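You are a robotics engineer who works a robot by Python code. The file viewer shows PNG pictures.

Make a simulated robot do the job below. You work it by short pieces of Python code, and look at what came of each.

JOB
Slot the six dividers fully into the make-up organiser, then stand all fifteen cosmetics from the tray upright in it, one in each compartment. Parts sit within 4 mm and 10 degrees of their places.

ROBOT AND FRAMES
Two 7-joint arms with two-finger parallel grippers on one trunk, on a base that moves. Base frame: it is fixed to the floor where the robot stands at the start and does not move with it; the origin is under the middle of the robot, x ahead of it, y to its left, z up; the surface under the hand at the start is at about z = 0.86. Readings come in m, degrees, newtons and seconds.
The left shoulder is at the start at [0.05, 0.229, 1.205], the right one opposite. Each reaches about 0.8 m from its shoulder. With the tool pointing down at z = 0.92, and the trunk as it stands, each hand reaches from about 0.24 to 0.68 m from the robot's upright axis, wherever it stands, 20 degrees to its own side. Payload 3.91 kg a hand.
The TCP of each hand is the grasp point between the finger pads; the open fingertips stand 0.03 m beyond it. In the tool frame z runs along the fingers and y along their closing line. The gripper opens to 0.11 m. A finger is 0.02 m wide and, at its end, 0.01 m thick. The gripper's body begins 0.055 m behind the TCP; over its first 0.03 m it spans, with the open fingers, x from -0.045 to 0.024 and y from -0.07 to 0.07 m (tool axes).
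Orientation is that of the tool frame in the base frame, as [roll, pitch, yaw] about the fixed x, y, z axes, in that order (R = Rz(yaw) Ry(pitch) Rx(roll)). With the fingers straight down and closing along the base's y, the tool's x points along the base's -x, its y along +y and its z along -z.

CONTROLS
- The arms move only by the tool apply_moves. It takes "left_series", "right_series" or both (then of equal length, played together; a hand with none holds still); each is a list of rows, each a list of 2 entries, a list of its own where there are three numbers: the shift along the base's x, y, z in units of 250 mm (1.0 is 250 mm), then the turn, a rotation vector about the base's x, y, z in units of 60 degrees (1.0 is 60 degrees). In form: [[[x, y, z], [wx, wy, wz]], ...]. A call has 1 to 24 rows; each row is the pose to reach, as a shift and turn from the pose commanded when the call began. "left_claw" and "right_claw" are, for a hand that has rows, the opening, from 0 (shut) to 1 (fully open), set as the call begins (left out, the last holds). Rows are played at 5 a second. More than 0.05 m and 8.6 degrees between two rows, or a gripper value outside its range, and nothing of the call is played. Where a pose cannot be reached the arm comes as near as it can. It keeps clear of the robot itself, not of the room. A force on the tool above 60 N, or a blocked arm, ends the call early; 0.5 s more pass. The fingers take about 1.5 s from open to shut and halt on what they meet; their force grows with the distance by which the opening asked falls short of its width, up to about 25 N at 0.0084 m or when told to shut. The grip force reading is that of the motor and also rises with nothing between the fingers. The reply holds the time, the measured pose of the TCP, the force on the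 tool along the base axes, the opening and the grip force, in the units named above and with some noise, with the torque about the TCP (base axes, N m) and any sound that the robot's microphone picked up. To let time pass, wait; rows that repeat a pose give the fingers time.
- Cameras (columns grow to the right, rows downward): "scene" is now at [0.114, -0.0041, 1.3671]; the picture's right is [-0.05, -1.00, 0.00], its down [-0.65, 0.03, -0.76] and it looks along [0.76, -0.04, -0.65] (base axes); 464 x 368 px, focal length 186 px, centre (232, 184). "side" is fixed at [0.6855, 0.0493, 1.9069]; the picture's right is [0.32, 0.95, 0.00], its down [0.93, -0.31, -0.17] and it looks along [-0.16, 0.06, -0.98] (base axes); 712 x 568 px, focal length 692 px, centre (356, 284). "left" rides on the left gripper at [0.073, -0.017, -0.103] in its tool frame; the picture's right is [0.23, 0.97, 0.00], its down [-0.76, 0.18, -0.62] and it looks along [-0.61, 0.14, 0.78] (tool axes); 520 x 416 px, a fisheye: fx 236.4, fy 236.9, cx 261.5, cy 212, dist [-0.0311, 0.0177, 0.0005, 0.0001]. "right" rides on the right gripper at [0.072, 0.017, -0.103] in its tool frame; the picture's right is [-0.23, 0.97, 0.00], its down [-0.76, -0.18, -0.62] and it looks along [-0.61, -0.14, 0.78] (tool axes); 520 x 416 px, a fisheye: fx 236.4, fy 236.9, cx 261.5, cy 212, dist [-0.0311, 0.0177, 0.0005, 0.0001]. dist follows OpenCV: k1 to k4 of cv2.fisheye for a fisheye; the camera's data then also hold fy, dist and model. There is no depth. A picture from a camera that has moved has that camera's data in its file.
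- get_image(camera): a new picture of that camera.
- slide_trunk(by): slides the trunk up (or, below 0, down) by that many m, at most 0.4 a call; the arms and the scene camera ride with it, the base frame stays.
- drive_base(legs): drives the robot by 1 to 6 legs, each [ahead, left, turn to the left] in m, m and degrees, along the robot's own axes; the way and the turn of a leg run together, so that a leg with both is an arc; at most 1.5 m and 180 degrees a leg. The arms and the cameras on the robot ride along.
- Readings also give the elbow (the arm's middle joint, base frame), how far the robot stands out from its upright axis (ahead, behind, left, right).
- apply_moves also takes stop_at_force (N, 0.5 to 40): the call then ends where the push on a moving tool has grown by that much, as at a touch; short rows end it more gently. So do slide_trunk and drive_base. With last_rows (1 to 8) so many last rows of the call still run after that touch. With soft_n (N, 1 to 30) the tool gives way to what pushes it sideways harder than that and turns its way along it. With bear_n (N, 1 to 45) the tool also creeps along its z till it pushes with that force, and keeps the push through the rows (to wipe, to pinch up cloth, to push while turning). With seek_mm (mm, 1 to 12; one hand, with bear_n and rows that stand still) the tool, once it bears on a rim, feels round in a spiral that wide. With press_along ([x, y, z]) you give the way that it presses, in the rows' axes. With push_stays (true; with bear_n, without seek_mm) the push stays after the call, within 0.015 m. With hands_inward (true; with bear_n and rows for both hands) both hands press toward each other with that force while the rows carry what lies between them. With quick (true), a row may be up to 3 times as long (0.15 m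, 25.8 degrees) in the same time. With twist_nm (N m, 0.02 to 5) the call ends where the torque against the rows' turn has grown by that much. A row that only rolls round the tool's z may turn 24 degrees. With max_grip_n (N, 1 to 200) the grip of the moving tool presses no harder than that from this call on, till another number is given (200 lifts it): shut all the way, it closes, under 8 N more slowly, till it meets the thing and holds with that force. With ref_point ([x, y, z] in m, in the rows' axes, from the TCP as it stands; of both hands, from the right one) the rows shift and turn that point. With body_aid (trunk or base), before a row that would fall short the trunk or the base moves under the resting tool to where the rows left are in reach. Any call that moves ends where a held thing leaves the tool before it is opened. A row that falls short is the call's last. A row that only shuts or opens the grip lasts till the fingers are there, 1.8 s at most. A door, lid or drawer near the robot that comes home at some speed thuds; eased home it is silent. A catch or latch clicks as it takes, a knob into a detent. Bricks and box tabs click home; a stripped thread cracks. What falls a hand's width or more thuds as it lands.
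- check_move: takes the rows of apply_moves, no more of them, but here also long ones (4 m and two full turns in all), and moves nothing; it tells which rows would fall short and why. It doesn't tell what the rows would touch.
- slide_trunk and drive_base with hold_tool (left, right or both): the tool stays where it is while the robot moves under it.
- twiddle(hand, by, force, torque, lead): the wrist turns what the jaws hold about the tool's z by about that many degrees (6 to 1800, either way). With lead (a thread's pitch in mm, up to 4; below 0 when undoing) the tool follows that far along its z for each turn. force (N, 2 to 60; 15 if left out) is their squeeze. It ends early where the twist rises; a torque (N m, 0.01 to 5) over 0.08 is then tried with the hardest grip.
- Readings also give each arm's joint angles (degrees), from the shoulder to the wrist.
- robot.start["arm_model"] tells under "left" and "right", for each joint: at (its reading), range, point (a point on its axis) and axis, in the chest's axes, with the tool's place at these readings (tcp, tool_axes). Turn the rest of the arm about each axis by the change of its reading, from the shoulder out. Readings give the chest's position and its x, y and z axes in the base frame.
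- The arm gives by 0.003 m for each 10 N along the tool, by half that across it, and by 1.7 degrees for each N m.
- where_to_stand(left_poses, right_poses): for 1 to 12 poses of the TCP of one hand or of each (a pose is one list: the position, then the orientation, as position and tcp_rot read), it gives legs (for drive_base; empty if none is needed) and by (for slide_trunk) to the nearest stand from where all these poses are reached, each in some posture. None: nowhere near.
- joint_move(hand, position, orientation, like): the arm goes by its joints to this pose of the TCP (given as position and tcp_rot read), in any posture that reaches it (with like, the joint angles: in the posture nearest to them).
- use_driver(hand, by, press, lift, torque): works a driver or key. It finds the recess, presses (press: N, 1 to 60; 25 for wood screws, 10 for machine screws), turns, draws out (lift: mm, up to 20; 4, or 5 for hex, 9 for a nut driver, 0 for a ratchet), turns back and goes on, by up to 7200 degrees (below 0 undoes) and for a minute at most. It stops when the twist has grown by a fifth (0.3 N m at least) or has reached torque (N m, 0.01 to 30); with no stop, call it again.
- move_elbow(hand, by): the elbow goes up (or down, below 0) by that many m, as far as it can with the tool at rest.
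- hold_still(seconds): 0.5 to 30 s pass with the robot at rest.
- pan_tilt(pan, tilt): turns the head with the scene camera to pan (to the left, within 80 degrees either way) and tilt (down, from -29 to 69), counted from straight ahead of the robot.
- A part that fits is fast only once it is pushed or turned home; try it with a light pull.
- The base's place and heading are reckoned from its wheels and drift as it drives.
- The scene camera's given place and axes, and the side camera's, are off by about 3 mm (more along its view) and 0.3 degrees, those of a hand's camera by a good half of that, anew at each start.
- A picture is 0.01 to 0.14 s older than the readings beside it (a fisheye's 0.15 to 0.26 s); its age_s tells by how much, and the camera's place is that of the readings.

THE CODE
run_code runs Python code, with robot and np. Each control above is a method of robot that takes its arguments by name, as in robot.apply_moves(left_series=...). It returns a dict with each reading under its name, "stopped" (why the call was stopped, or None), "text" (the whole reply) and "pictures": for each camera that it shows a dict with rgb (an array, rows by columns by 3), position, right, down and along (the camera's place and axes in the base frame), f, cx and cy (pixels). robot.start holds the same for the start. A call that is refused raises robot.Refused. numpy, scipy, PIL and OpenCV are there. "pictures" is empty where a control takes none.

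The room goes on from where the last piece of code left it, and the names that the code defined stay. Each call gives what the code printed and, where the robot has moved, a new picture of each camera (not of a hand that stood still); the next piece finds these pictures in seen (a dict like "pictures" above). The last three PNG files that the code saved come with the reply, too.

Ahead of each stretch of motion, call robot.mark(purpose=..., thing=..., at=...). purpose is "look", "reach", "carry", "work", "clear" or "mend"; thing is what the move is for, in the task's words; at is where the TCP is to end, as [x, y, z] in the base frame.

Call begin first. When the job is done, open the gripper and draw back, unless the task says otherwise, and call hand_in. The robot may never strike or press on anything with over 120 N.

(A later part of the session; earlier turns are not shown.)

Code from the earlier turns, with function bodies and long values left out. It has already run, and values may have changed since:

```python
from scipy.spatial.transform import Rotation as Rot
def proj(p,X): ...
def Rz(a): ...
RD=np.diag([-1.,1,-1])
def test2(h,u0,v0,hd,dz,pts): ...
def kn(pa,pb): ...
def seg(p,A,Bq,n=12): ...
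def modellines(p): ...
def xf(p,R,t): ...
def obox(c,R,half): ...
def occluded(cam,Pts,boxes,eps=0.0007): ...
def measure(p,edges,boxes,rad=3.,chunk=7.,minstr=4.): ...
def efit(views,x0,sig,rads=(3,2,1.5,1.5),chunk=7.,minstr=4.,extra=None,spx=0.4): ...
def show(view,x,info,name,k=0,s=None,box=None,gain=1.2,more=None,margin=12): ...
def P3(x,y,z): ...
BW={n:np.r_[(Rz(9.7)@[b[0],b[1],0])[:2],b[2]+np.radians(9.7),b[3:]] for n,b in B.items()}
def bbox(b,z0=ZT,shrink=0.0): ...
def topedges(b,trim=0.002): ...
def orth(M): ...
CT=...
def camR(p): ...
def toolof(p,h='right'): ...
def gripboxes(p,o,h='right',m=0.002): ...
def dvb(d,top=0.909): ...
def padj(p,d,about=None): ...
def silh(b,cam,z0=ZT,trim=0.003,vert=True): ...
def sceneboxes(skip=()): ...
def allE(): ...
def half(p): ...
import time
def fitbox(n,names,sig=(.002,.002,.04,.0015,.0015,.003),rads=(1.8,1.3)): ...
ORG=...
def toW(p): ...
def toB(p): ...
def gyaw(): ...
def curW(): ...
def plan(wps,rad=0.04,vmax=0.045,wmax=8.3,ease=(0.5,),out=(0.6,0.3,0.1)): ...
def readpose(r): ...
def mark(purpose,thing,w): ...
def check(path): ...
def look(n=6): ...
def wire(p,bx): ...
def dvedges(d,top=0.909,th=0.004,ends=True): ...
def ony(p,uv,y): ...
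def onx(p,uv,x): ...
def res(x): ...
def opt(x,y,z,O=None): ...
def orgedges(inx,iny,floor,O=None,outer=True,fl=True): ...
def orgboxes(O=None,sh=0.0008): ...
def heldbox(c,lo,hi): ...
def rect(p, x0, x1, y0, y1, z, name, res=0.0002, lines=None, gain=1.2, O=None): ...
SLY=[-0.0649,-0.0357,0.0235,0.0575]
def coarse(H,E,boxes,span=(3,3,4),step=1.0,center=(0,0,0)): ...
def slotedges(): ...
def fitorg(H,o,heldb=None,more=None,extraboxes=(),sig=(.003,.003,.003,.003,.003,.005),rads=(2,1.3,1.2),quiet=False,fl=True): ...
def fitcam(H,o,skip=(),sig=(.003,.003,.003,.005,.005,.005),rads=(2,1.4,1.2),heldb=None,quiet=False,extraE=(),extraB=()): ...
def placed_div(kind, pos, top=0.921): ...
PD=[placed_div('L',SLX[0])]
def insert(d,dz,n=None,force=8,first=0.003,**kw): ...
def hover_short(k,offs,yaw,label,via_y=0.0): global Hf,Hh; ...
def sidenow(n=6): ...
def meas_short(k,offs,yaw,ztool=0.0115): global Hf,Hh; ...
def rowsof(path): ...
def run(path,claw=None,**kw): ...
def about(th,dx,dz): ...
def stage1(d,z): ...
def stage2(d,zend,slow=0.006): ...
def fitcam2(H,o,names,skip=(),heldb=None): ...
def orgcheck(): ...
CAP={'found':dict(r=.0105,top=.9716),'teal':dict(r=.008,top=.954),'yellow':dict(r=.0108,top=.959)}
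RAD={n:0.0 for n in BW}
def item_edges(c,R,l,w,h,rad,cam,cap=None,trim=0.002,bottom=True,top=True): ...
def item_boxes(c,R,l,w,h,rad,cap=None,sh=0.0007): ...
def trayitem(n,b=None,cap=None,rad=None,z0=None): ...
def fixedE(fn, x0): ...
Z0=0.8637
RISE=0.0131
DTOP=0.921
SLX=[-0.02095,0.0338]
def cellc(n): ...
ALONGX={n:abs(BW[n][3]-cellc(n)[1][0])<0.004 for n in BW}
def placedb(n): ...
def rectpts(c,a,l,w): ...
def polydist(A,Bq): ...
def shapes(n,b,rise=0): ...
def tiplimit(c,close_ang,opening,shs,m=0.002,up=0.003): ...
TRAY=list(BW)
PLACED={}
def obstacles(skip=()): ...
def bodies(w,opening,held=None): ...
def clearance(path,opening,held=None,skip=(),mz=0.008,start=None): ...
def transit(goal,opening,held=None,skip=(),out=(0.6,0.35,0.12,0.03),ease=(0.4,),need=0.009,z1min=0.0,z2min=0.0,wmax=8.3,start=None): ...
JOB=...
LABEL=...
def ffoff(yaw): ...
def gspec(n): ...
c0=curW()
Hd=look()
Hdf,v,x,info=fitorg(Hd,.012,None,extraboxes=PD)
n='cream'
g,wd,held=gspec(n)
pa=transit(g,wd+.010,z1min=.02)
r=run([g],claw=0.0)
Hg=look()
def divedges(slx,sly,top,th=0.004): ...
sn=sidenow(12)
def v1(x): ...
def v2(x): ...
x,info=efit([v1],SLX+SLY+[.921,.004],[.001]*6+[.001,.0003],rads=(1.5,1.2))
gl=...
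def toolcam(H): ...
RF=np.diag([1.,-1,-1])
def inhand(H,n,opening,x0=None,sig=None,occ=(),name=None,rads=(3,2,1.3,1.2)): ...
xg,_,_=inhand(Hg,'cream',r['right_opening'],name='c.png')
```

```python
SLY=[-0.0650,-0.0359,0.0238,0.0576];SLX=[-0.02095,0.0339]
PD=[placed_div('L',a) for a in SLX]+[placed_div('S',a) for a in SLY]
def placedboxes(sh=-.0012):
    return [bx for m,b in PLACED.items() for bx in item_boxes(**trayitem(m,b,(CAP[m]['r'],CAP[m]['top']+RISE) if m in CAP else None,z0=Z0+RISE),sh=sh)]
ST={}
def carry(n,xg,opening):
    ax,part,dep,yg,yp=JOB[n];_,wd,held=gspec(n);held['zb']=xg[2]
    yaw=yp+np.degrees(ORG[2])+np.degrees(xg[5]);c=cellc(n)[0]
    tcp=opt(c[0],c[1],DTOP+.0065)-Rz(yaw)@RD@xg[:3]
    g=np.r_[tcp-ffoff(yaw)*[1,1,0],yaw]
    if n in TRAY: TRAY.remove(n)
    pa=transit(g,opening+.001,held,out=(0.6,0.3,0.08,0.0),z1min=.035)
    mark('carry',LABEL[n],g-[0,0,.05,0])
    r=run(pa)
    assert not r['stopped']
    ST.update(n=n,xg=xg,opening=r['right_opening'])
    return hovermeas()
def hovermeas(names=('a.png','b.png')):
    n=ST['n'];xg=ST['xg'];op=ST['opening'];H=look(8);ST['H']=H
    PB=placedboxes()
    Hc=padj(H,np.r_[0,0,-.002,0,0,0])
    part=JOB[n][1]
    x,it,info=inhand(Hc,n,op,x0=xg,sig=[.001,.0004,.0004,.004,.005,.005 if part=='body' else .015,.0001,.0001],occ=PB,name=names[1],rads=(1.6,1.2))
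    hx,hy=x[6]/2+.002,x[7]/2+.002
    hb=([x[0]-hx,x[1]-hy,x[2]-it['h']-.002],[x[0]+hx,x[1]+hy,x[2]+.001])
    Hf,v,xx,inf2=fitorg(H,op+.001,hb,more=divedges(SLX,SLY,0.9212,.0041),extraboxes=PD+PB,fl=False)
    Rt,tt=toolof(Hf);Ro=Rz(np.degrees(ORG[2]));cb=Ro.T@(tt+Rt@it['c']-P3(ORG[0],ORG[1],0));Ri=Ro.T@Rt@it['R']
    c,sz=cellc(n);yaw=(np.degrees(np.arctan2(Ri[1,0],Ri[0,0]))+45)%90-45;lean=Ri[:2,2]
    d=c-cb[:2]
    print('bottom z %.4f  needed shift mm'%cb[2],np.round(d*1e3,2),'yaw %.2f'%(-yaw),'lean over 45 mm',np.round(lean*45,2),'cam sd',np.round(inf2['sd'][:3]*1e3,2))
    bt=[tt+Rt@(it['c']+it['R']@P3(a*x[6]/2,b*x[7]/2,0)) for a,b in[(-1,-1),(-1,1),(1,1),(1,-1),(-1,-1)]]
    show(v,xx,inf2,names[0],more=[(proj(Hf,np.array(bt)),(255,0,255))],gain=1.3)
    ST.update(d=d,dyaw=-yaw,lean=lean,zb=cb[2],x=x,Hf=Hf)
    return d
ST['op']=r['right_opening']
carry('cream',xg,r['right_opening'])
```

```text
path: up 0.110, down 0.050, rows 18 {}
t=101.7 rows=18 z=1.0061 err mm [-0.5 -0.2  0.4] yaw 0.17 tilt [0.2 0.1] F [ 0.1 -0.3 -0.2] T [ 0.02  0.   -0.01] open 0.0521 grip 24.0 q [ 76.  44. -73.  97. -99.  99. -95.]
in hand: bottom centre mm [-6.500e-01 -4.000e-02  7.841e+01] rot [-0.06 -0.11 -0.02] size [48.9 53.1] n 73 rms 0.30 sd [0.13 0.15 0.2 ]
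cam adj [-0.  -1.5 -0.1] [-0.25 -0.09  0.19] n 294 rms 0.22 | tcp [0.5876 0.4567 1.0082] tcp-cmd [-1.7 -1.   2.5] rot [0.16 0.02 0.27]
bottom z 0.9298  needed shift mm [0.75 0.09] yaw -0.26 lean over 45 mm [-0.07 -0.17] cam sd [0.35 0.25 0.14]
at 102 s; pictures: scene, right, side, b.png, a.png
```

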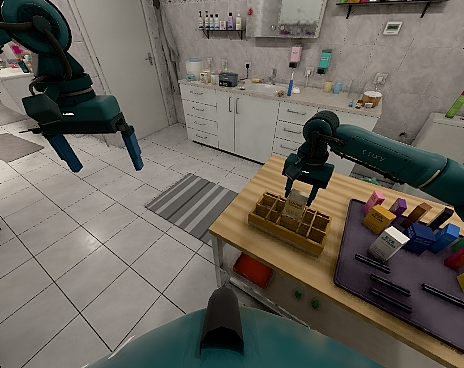

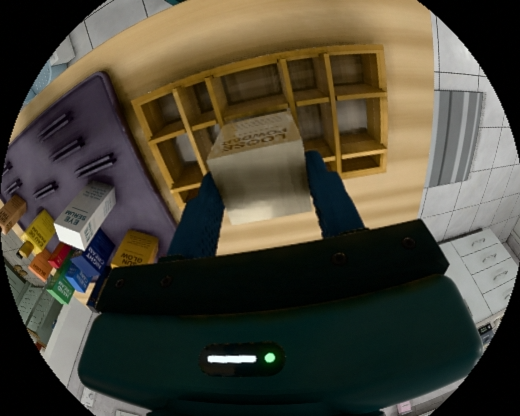

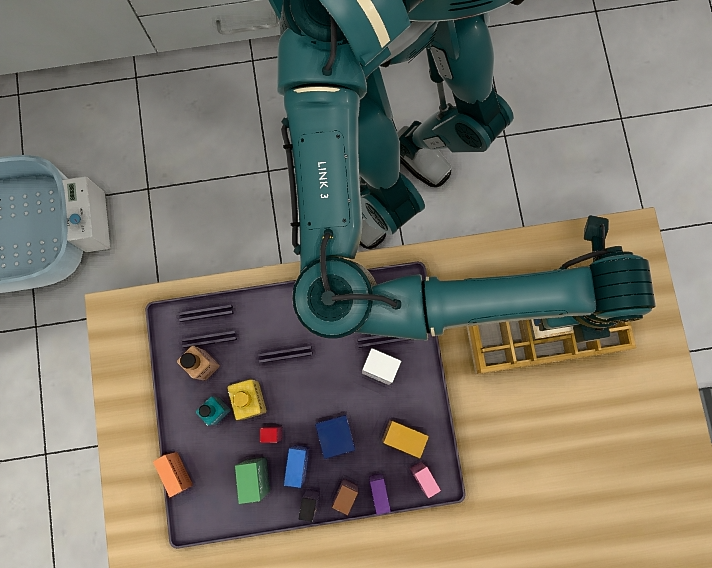

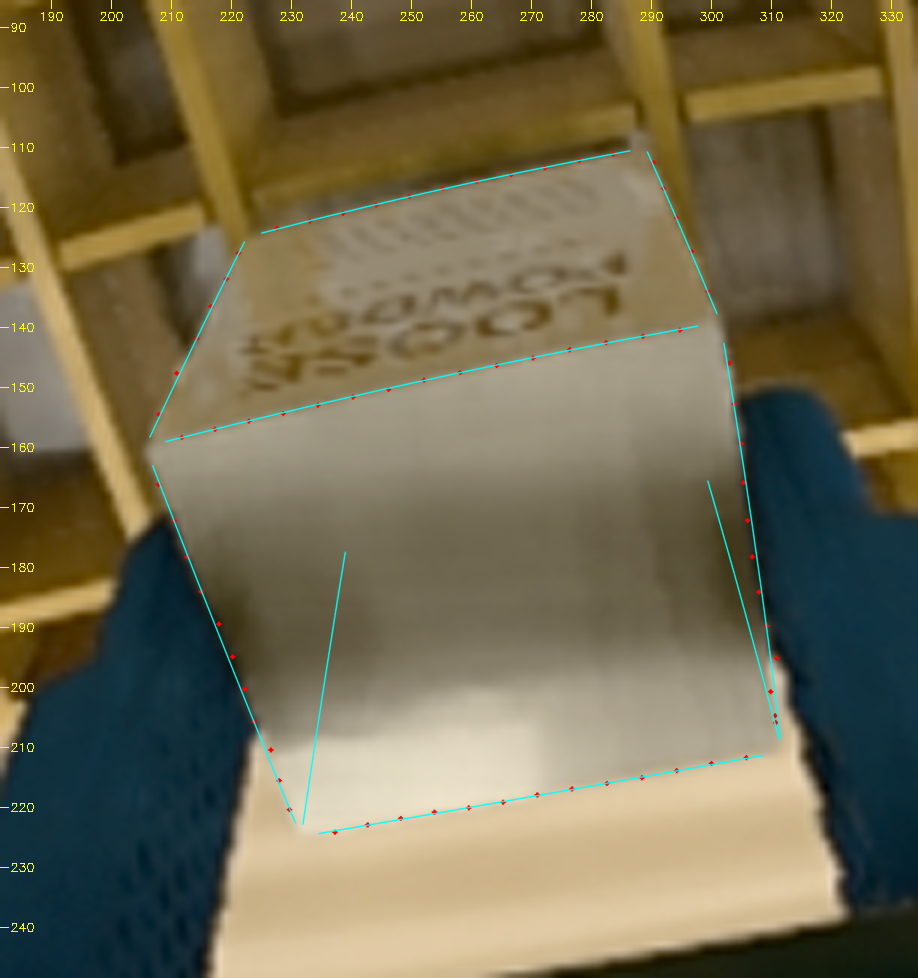

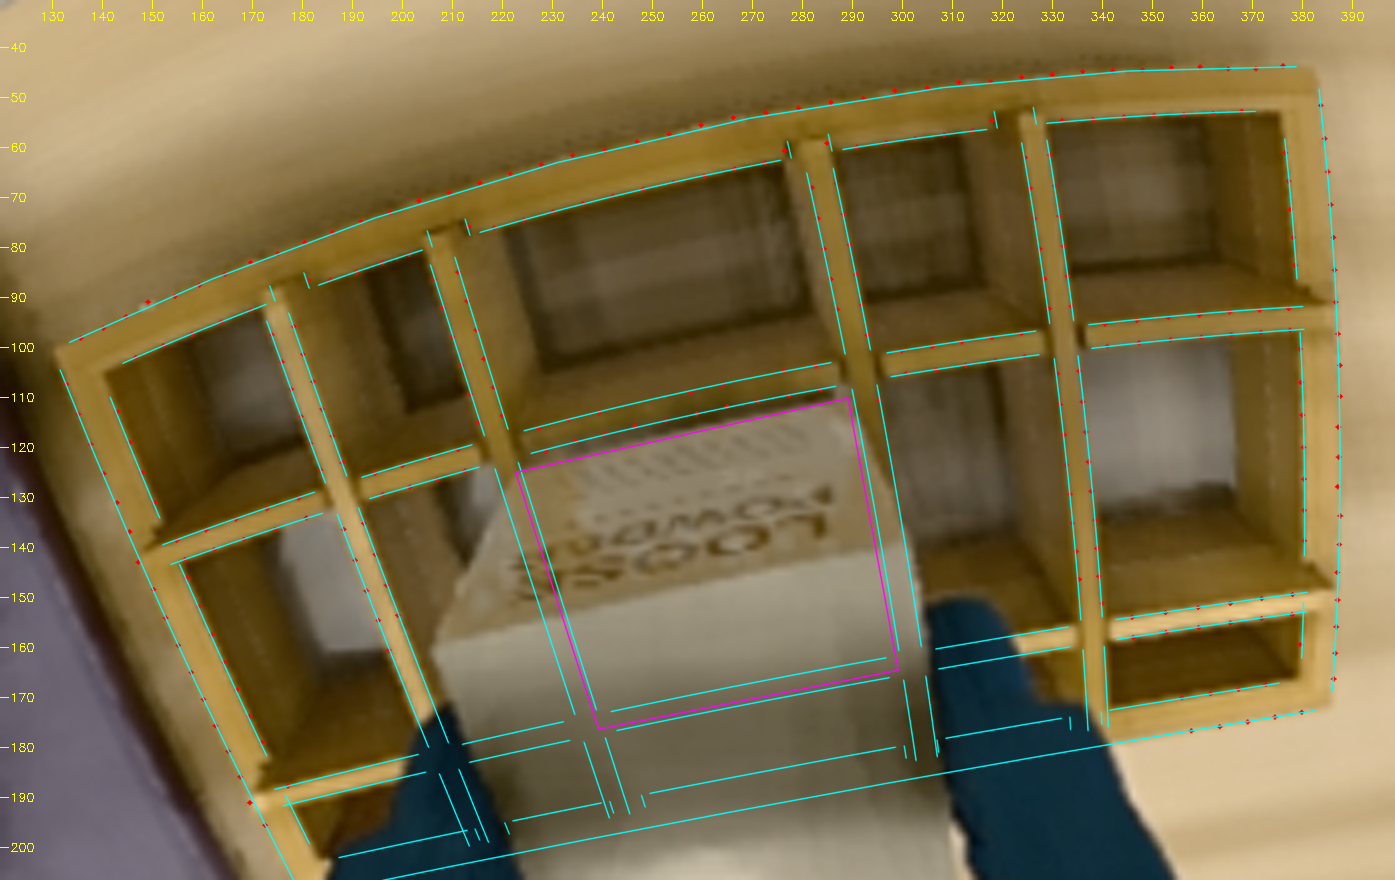

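```python
def lower(kx=0.85,over=0.0015,force=5):
    c0=curW();d=ST['d']*kx;a=c0+[d[0],d[1],0,ST['dyaw']*.8];zend=Z0+RISE+ST['x'][2]-over
    pa=[a-[0,0,.002,0],a-[0,0,.005,0],a-[0,0,.008,0]]
    b=a.copy();b[:2]-=ST['lean']*.045*.5;b[2]=zend+.003
    k=int(np.ceil((pa[-1][2]-b[2])/.005));pa+=list(np.linspace(pa[-1],b,k+1)[1:])+[b-[0,0,.003,0]]
    r=run(pa,stop_at_force=force)
    zb=toW(r['right_position'])[2]-ST['x'][2]
    print('item bottom at %.4f (floor %.4f)'%(zb,Z0+RISE));ST['seated']=zb<Z0+RISE+.003
    return r
r=lower()
```

```text
t=104.7 rows=13 z=0.9548 err mm [-0.   0.6  1.1] yaw 0.39 tilt [0.1 0.2] F [ 0.  -0.2  2.3] T [-0.03  0.08  0.01] open 0.0521 grip 24.7 q [  72.   44.  -75.   95. -103.   93.  -96.]
item bottom at 0.8764 (floor 0.8768)
at 105 s; pictures: scene, right, side
```

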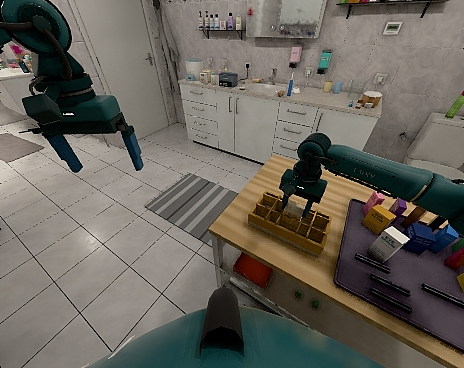

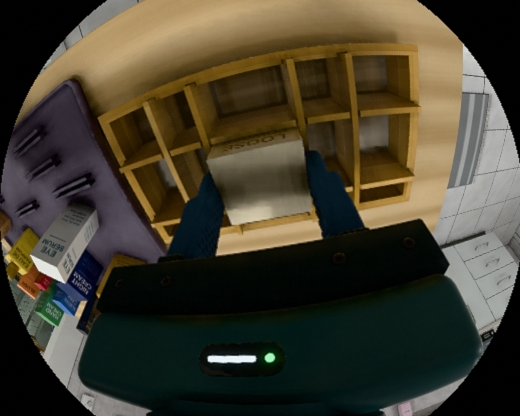

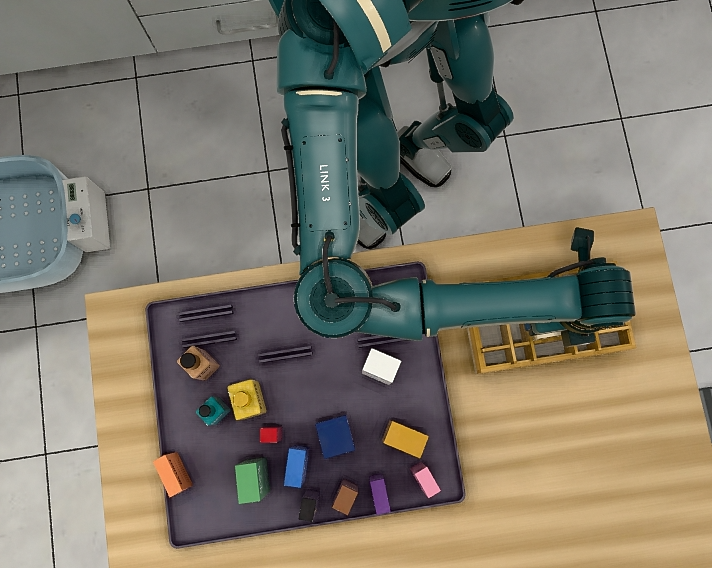

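```python
def nextgrasp(n,margin=0.010):
    m=ST['n'];assert ST['seated'];PLACED[m]=placedb(m)
    c0=curW();g,wd,held=gspec(n);orel=ST['opening']+.0011+.007;onx_=wd+margin
    def minc(w,o,skip): 
        e=clearance([w],o,None,skip,start=np.array(w),mz=.0015);return min([d for d,_ in e.values()]+[.015])
    o=max(orel,onx_);single=False
    if o-onx_<.03 and minc(c0,o,(m,))>=.002 and minc(g,o,(n,))>=.003:
        pa=transit(g,o);single=len(pa)<=22
    if single:
        mark('clear',LABEL[m],c0+[0,0,.03,0])
        r=run([c0],claw=o)
        mark('reach',LABEL[n],g)
        r=run(pa)
    else:
        print('release clearance',minc(c0,orel,(m,)))
        top=max([t for p_,t,k in obstacles() if polydist(p_,rectpts(c0[:2],np.radians(c0[3]+90),max(orel,onx_)+.032,.022))<.003])
        up=max(.02,top+.008+.030-c0[2]);k=int(np.ceil(up/.03))
        mark('clear',LABEL[m],c0+[0,0,up,0])
        r=run([c0,c0]+[c0+[0,0,up*f,0] for f in ([.3,.8,1] if k<=2 else [.2,.55,.85,1])],claw=orel)
        pa=transit(g,max(onx_,orel) if False else onx_,z1min=.0)
        mark('reach',LABEL[n],g)
        r=run(pa,claw=onx_)
    assert not r['stopped'] and np.linalg.norm(r['right_wrist_force'])<3.5
    r=run([g],claw=0.0)
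    print('expected width',round(wd,4));assert abs(r['right_opening']+.0013-wd)<.003
    Hg=look();ST['Hg']=Hg
    xg,_,info=inhand(Hg,n,r['right_opening'],name='c.png')
    ST.update(xg=xg,opening=r['right_opening'],seated=False,n=n)
    return xg,info
xg,info=nextgrasp('orange')
if info['rms']<.45 and abs(xg[0])<.004: carry('orange',xg,ST['opening'])
```

```text
path: up 0.065, down 0.080, rows 20 {('tip', 'cream'): np.float64(3.9), ('tip', 'orange'): np.float64(4.6)}
t=105.3 rows=1 z=0.9536 err mm [ 0.1 -0.6 -0.1] yaw -0.11 tilt [0.  0.1] F [-0.2  0.1 -0.6] T [ 0.04  0.01 -0.01] open 0.0643 grip 0.2 q [  71.   44.  -75.   95. -103.   93.  -95.]
t=109.6 rows=20 z=0.9412 err mm [-1.9 -0.5  0.2] yaw -0.10 tilt [0.19 0.07] F [0.6 0.3 0.8] T [-0.   -0.03 -0.02] open 0.0643 grip 0.0 q [  54.   91.  -73.   51.  -77.   76. -116.]
t=110.6 rows=1 z=0.9411 err mm [-1.9 -0.5  0.1] yaw -0.10 tilt [0.19 0.07] F [-0.3 -0.5  0. ] T [0.01 0.   0.  ] open 0.0531 grip 24.6 q [  54.   91.  -73.   51.  -77.   76. -116.]
expected width 0.0541
in hand: bottom centre mm [-0.84 -0.16 78.61] rot [ 0.11 -0.59 -0.1 ] size [18.6 53.6] n 60 rms 0.31 sd [0.31 0.16 0.63]
path: up 0.125, down 0.035, rows 20 {('item', 'cream'): np.float64(6.2)}
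t=114.7 rows=20 z=1.0066 err mm [-1.   0.1  0.5] yaw -0.15 tilt [ 0.2 -0.1] F [-0.1 -0.3 -0.6] T [-0.02 -0.01 -0.02] open 0.0531 grip 25.1 q [  74.   42.  -68.   88. -103.  100. -102.]
in hand: bottom centre mm [-0.81 -0.21 78.85] rot [ 0.07 -0.34 -0.09] size [18.6 53.6] n 49 rms 0.26 sd [0.3  0.18 0.26]
cam adj [ 1.9 -1.8  0.8] [-0.13 -0.03  0.04] n 376 rms 0.22 | tcp [0.6285 0.457  1.0096] tcp-cmd [-0.7 -0.8  3.5] rot [ 0.23  0.04 -0.07]
bottom z 0.9308  needed shift mm [-0.45 -0.11] yaw 0.09 lean over 45 mm [-0.24 -0.12] cam sd [0.31 0.22 0.08]
at 115 s; pictures: scene, right, side, c.png, b.png, a.png
```

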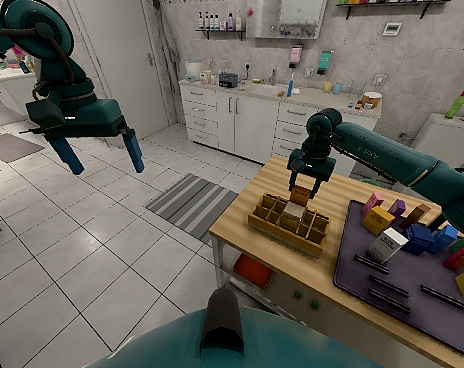

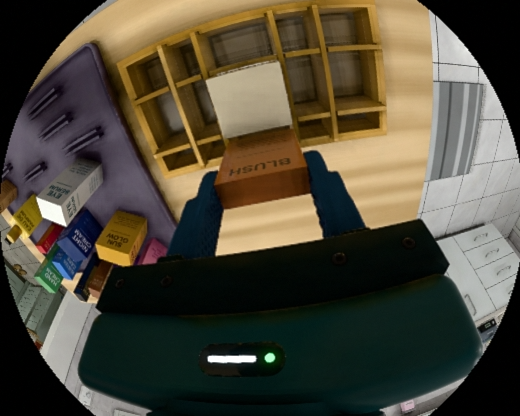

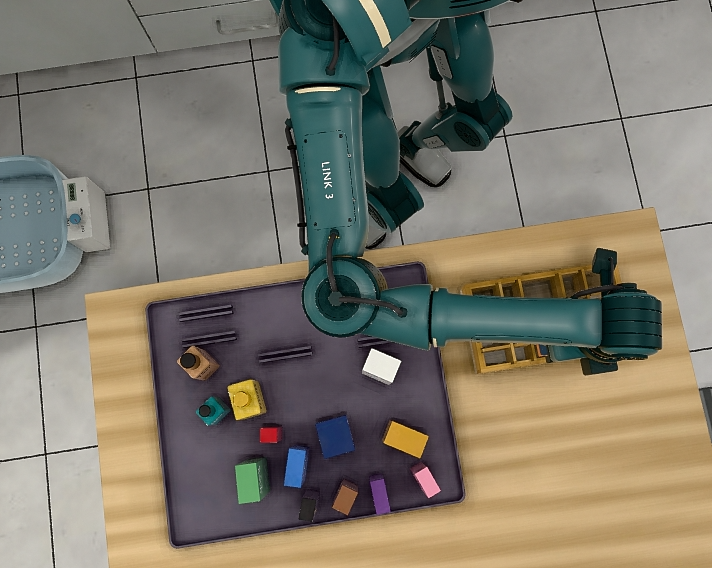

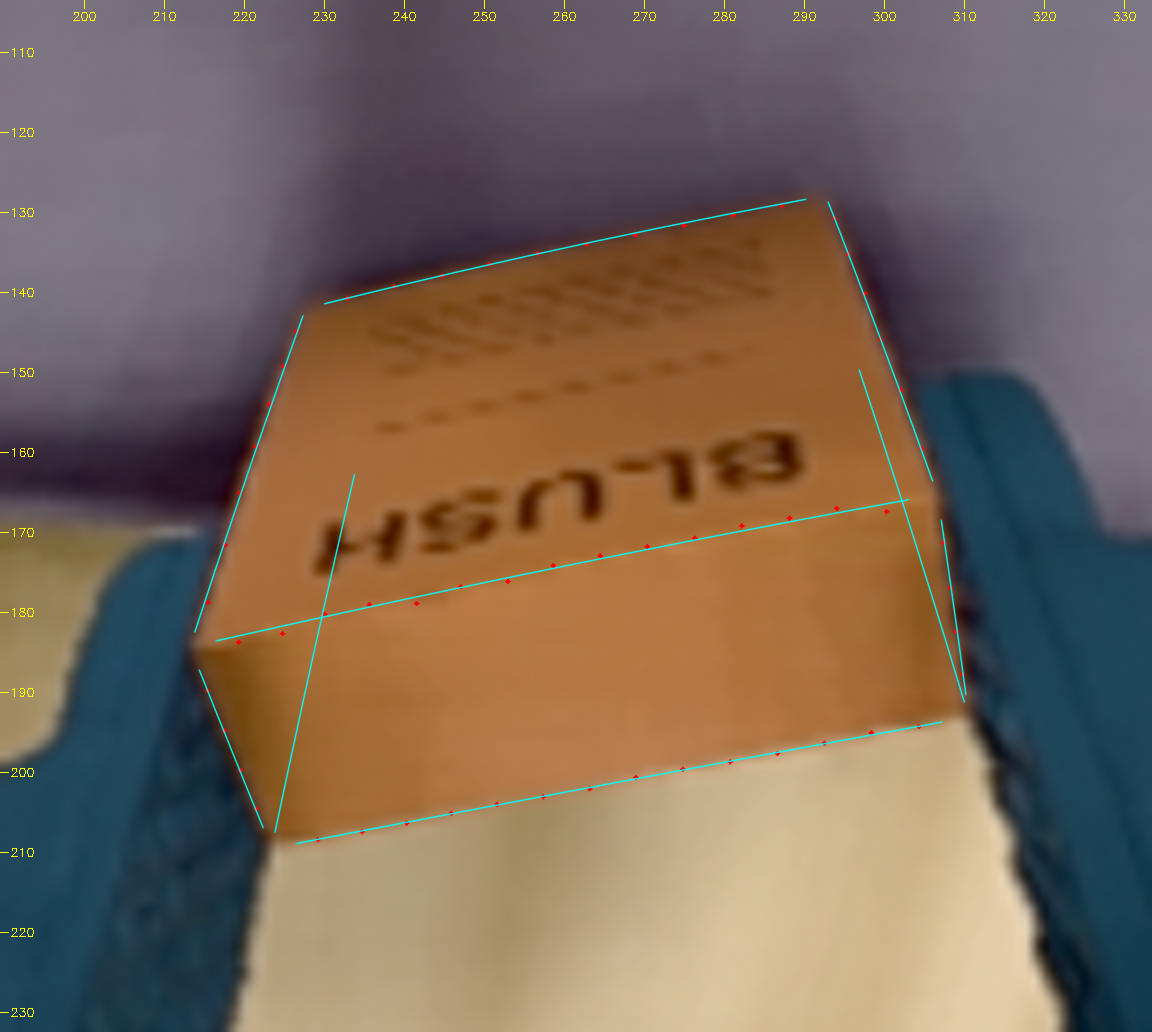

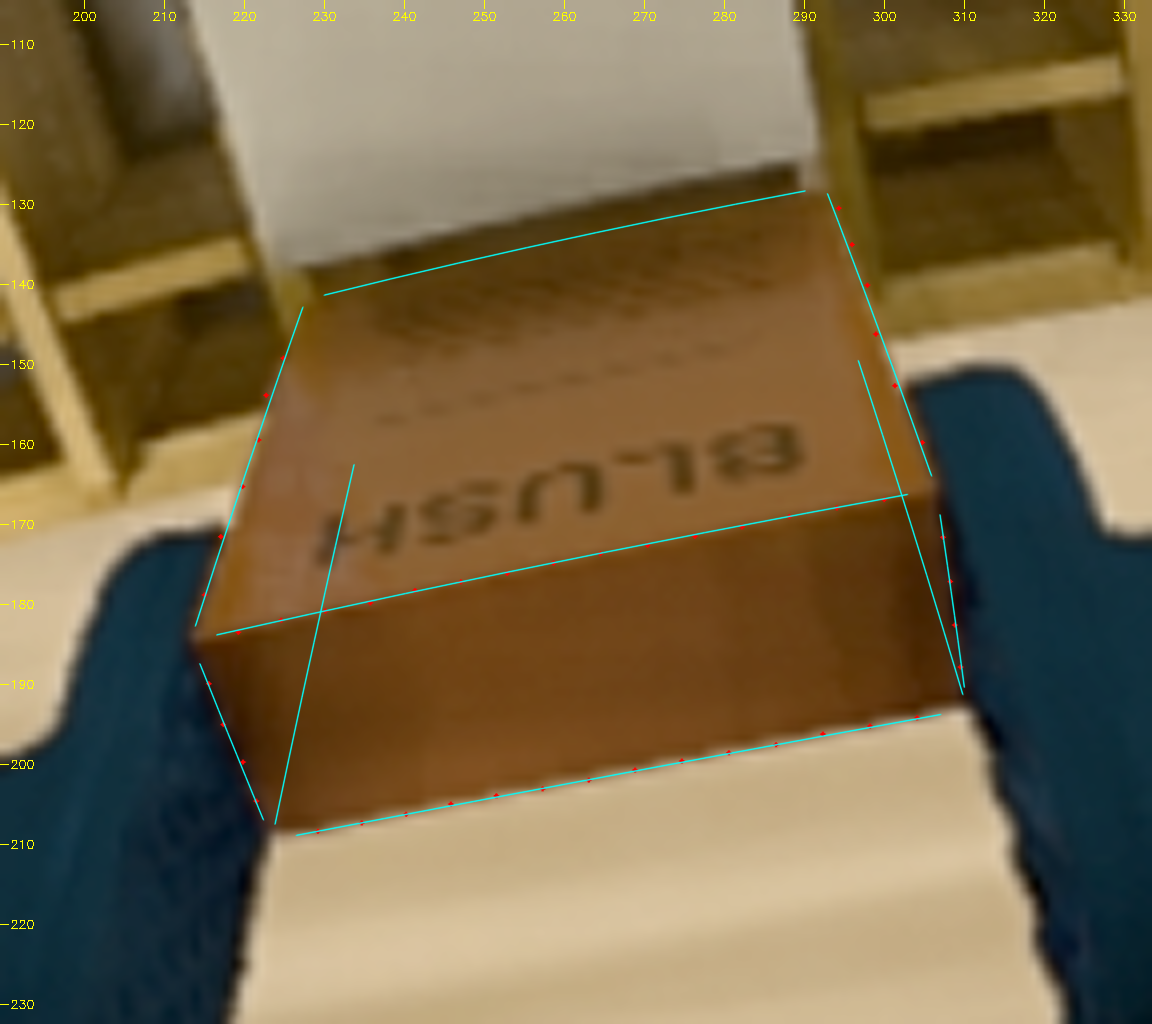

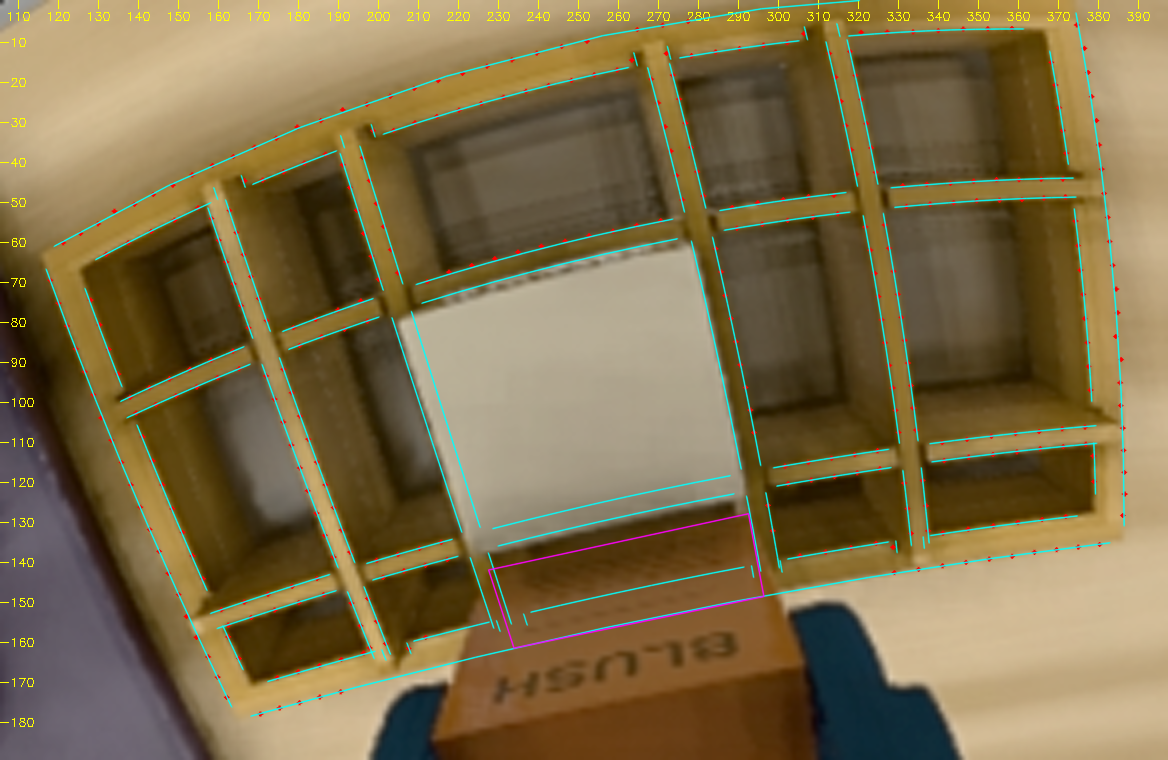

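```python
import inspect
print(curW(), {k:(v if not hasattr(v,'shape') or v.size<10 else '...') for k,v in ST.items()})
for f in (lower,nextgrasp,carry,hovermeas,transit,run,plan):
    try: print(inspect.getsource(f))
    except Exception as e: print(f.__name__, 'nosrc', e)
```

```text
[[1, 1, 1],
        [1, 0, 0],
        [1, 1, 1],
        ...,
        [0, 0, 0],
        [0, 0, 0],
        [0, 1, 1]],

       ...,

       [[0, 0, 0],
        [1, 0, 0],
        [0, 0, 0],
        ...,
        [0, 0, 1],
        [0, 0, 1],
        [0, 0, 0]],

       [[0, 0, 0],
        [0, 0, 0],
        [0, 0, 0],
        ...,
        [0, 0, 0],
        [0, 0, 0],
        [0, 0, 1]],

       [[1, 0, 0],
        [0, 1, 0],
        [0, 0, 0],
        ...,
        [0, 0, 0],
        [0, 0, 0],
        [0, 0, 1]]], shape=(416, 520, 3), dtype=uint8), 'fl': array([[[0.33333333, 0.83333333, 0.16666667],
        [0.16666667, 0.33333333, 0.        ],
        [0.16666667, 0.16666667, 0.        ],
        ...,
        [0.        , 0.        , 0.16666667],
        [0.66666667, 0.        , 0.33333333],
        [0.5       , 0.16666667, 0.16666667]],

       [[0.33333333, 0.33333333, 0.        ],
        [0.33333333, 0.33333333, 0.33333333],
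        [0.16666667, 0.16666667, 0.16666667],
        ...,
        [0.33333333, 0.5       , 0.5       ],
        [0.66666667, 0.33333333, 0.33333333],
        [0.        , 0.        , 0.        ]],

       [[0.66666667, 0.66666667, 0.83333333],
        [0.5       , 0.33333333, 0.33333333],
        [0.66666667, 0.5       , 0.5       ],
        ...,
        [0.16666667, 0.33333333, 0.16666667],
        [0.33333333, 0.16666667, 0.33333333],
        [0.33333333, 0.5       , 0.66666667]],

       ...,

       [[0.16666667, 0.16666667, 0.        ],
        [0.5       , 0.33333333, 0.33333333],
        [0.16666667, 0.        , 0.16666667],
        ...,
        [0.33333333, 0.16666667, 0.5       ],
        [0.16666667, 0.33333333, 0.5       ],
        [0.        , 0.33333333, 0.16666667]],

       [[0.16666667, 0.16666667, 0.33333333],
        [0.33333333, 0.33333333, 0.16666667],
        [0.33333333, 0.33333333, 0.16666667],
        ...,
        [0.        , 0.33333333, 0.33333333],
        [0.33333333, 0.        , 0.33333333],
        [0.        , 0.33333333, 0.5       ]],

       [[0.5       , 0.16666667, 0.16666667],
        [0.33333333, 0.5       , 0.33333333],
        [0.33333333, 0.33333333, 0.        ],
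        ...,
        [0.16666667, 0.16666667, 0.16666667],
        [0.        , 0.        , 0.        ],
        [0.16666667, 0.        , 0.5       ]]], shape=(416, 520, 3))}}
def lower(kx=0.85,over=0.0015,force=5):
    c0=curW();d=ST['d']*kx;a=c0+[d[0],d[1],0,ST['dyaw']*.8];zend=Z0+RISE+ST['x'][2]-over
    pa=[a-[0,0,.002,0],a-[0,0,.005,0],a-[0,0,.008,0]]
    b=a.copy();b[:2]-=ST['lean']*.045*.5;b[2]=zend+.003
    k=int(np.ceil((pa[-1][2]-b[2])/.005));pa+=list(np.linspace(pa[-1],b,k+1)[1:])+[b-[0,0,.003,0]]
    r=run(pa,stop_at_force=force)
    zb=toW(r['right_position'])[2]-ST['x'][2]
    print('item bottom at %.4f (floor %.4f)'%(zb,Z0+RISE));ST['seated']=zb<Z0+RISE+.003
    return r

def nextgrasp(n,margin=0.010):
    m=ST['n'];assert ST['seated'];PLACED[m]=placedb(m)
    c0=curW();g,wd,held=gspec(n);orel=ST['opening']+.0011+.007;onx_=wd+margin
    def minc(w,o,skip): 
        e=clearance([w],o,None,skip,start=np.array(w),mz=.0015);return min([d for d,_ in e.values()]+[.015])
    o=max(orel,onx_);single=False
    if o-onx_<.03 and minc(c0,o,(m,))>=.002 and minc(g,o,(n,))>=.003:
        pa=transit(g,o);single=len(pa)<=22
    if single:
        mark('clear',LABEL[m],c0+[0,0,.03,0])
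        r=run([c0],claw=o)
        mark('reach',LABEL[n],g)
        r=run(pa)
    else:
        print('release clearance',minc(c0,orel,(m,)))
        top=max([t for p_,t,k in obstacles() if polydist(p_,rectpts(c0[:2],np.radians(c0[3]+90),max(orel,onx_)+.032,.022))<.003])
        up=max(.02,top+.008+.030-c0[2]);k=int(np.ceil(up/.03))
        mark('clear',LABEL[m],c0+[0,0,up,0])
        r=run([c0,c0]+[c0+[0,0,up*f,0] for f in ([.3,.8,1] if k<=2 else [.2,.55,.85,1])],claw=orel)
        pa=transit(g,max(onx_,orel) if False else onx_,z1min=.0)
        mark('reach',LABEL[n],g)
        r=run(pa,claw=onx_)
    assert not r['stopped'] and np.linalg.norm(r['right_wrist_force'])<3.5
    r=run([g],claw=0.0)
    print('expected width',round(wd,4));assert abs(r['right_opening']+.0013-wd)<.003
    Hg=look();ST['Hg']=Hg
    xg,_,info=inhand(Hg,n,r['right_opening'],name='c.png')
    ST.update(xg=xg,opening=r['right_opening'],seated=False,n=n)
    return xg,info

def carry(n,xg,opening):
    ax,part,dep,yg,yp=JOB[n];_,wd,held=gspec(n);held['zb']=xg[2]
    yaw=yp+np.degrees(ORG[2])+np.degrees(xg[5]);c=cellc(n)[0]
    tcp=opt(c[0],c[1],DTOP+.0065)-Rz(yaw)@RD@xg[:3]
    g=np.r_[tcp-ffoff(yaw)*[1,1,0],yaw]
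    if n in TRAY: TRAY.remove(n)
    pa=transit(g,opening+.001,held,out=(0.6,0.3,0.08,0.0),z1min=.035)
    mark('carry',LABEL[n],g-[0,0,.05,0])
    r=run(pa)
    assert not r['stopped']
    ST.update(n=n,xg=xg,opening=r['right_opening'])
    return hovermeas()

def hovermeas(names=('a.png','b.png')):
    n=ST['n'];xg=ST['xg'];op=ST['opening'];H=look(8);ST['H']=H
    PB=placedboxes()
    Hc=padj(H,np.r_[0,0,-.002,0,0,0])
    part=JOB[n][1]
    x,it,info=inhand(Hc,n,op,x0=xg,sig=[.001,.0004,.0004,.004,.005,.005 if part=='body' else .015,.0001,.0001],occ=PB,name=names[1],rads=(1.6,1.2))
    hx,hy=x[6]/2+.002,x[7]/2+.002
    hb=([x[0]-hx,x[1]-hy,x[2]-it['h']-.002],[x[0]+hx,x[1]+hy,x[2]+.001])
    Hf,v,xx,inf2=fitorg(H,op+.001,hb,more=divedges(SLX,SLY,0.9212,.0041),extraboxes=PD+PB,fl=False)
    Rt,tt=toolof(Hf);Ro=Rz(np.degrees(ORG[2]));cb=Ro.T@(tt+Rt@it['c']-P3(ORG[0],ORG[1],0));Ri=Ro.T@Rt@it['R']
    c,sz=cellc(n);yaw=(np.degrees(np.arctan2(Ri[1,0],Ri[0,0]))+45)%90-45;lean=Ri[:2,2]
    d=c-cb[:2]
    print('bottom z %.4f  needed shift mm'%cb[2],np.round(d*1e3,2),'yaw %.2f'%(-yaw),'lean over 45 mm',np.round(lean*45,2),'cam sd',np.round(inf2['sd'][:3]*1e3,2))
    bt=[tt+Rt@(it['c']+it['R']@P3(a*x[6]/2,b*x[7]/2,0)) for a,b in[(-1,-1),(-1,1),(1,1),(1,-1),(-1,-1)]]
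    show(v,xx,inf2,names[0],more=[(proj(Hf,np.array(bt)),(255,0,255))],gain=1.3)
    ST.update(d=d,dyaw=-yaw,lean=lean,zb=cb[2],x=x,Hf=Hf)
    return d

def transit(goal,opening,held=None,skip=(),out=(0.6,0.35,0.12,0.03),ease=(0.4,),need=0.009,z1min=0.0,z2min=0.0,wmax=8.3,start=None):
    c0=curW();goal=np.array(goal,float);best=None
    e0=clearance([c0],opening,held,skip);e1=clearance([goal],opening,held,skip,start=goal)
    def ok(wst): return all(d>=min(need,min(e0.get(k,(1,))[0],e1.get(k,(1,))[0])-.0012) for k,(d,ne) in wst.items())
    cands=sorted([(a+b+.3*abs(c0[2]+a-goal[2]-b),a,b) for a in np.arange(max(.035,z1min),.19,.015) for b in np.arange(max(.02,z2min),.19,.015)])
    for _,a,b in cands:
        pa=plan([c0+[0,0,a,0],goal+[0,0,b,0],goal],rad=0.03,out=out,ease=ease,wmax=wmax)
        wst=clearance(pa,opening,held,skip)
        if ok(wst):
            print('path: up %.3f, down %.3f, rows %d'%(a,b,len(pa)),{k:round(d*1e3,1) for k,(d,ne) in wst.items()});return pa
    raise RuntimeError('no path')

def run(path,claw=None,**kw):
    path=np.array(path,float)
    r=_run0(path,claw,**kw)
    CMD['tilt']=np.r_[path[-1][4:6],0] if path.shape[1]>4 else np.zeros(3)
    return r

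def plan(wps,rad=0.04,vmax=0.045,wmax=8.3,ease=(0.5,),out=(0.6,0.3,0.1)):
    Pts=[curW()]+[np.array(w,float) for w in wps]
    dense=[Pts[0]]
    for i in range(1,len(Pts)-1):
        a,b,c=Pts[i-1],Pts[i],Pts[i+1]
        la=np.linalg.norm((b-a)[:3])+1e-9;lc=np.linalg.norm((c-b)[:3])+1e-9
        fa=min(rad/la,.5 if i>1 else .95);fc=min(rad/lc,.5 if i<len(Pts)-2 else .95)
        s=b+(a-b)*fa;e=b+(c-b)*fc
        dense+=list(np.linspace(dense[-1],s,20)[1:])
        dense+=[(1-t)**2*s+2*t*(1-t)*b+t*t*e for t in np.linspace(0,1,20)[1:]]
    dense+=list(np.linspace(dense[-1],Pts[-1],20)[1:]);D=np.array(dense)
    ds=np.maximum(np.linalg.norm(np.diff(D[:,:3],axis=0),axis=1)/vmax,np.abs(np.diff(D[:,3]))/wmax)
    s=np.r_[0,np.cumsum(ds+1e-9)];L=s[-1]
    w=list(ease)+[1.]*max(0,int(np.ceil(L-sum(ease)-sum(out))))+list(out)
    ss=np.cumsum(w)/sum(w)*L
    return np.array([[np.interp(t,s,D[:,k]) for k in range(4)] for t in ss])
at 115 s; pictures: none, as the robot has not moved
```

```python
print(curW(), ST['n'], ST['d'])
r=lower()
print(r['stopped'], r['right_wrist_force'], r['right_opening'])
```

```text
[ 0.62919101  0.45781796  1.00611012 -0.05238266] orange [-0.00044781 -0.00011472]
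t=116.2 rows=13 z=1.0005 err mm [-0.8 -0.5 46.4] yaw -0.22 tilt [ 0.2 -0.1] F [-0.4  0.3  1.4] T [-0.04  0.    0.01] open 0.0531 grip 24.7 q [  73.   42.  -68.   88. -103.   99. -102.]
  >> ["stopped in row 5 (right hand): the force on the tool changed by as much as was asked; the commanded pose now lies on the row's line, as far along as the tool got"]
item bottom at 0.9217 (floor 0.8768)
stopped in row 5 (right hand): the force on the tool changed by as much as was asked; the commanded pose now lies on the row's line, as far along as the tool got [-0.3, 0.4, 1.4] 0.0531
at 116 s; pictures: scene, right, side
```

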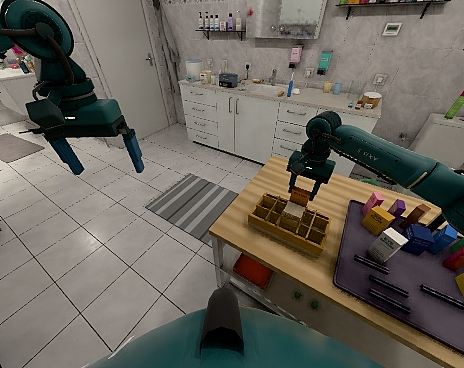

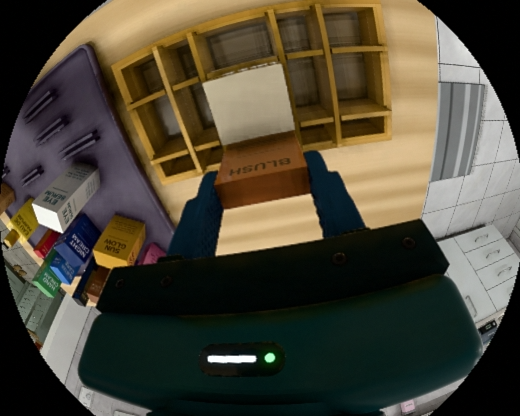

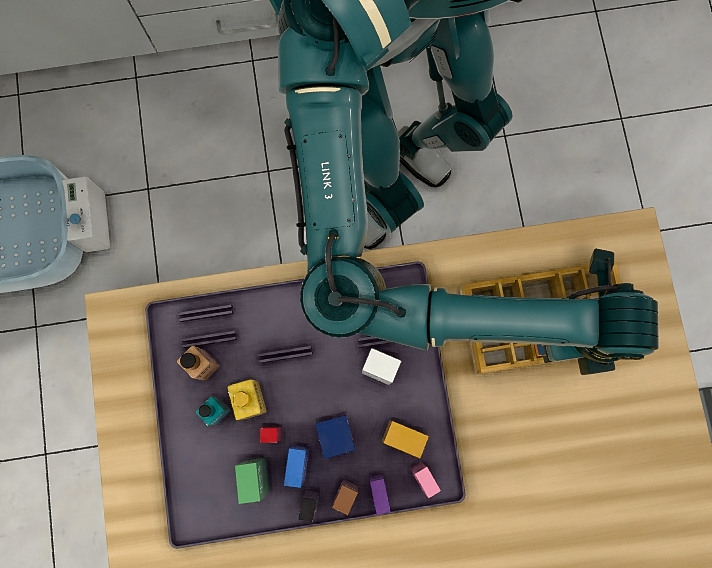

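```python
print(curW(), toW(r['right_position']), r['right_wrist_force'], r.get('right_wrist_torque'))
print(r['text'])
xold=ST['x'].copy()
d=hovermeas()
print(xold, ST['x'], cellc('orange'), BW['orange'] if 'orange' in BW else None)
```

```text
[0.62892832 0.45778182 1.0005     0.01646943] [0.62808997 0.45732823 1.0005    ] [-0.3, 0.4, 1.4] None
time: 116.2
left_position: [0.415, 0.7231, 1.1767]
left_tcp_rot: [-179.9, 0.0, -154.6]
left_wrist_force: [-0.2, -0.6, -0.1]
left_ft_torque: [0.0, -0.01, 0.02]
left_opening: 0.11
left_gripper_force: 0.0
left_joint angles: [-35.7, 138.2, 47.2, 103.7, -53.5, 81.8, -135.8]
left_elbow: [0.1269, 0.8017, 1.394]
right_position: [0.6939, 0.3418, 1.0015]
right_tcp_rot: [179.8, 0.1, 170.1]
right_wrist_force: [-0.3, 0.4, 1.4]
right_ft_torque: [-0.04, 0.01, 0.01]
right_opening: 0.0531
right_gripper_force: 24.7
right_joint angles: [73.0, 41.8, -68.1, 87.8, -103.2, 99.4, -102.4]
right_elbow: [0.5622, 0.0751, 1.1443]
right joints allow a turn about the tool's z of: [280.0, -70.0]
trunk travel left (down, up): [-0.43, 0.073]
robot x, y, heading: [0.1243, 0.3339, 25.1]
stands out: [0.569, 0.295, 0.499, 0.493]
chest position: [0.1244, 0.333, 1.2114]
chest axes: [[0.9046, 0.4262, 0.0001], [-0.4262, 0.9046, -0.0001], [-0.0002, 0.0, 1.0]]
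head pan, tilt: [-2.8, 40.3]
stops so far: 1
stopped in row 5 (right hand): the force on the tool changed by as much as was asked; the commanded pose now lies on the row's line, as far along as the tool got
in hand: bottom centre mm [-0.78 -0.15 78.79] rot [ 0.06 -0.35 -0.06] size [18.6 53.6] n 48 rms 0.29 sd [0.31 0.19 0.27]
cam adj [-0.2 -1.8 -3.4] [-0.17 -0.02  0.12] n 385 rms 0.30 | tcp [0.6272 0.457  0.9996] tcp-cmd [-1.8 -0.8 -0.9] rot [ 0.18 -0.04 -0.16]
bottom z 0.9208  needed shift mm [ 0.83 -0.15] yaw 0.13 lean over 45 mm [-0.31 -0.1 ] cam sd [0.28 0.2  0.08]
[-0.00080717 -0.00020749  0.07884837  0.0012551  -0.00595809 -0.00154469
  0.01855825  0.05356089] [-0.00078085 -0.00014847  0.07879095  0.00105586 -0.00615414 -0.00110355
  0.01855551  0.05357091] (array([ 0.046325, -0.00605 ]), array([0.02085, 0.0557 ])) [ 0.7196086  -0.10359362  0.33339099  0.05413078  0.01896783  0.92995446]
at 116 s; pictures: b.png, a.png
```

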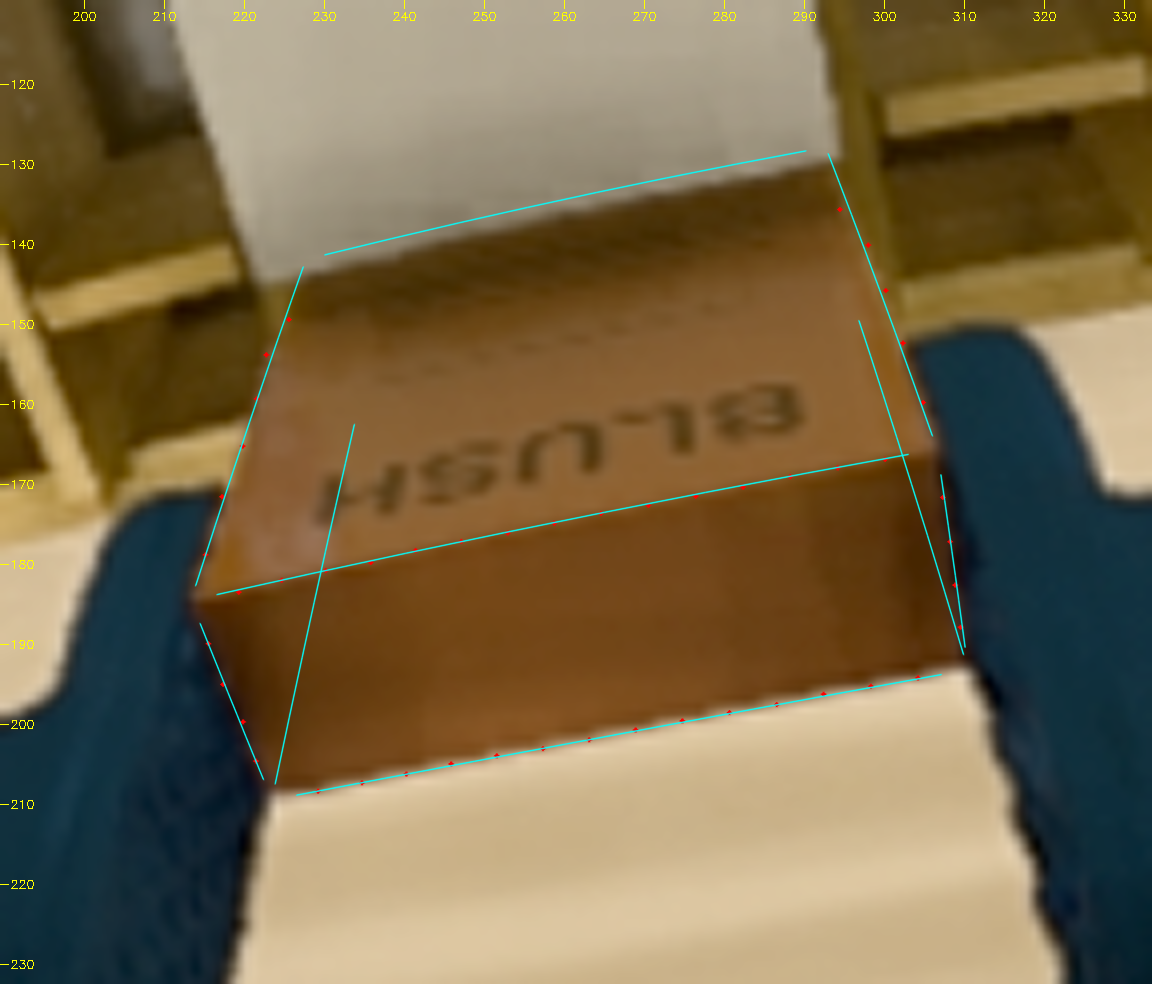

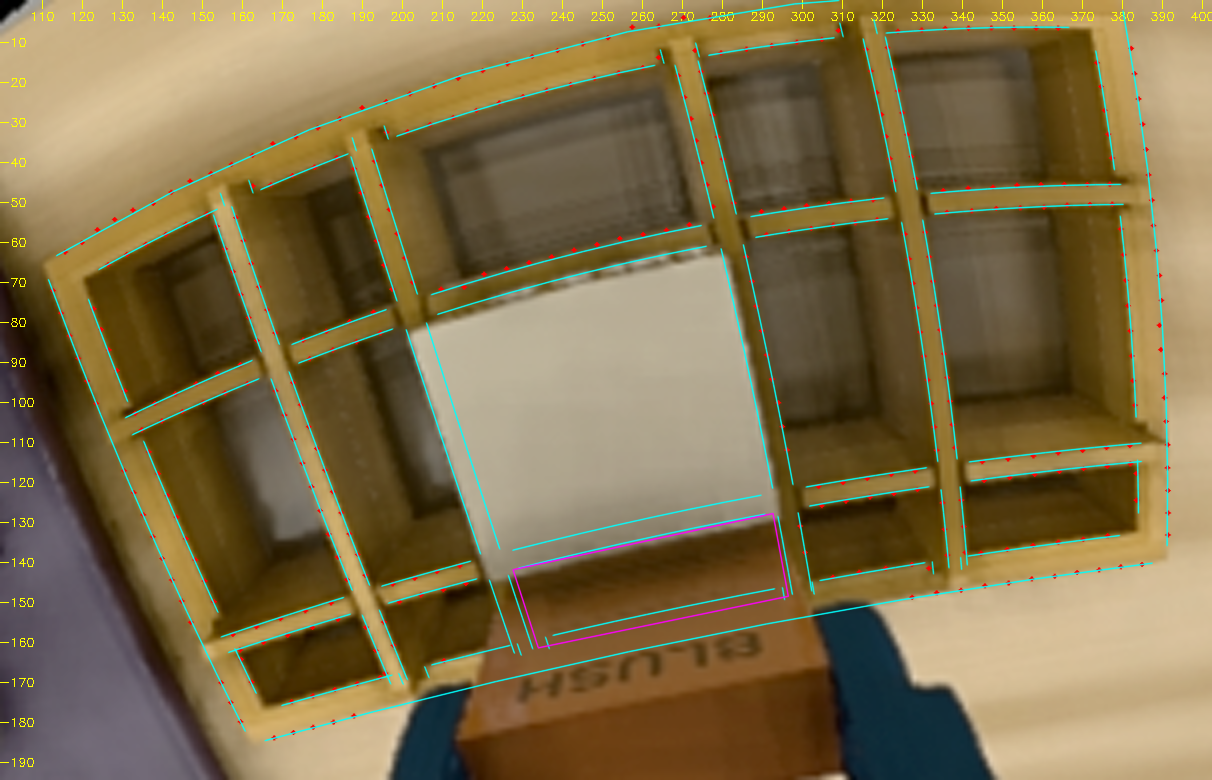

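```python
mark('carry',LABEL['orange'],curW()-[0,0,.045,0])
h=robot.hold_still(seconds=0.5)
print([l for l in h['text'].split('\n') if l.startswith('right_') or 'mean' in l])
```

```text
['left_mean force: [-0.17, 0.0, 0.13]', 'right_position: [0.694, 0.3418, 1.0015]', 'right_tcp_rot: [179.8, 0.1, 170.1]', 'right_wrist_force: [0.0, 0.6, 0.6]', 'right_mean force: [0.05, 0.41, 0.74]', 'right_ft_torque: [0.0, 0.02, 0.03]', 'right_opening: 0.0531', 'right_gripper_force: 25.7', 'right_joint angles: [73.0, 41.8, -68.1, 87.8, -103.2, 99.4, -102.4]', 'right_elbow: [0.5611, 0.0735, 1.1431]']
at 117 s; pictures: scene, side
```

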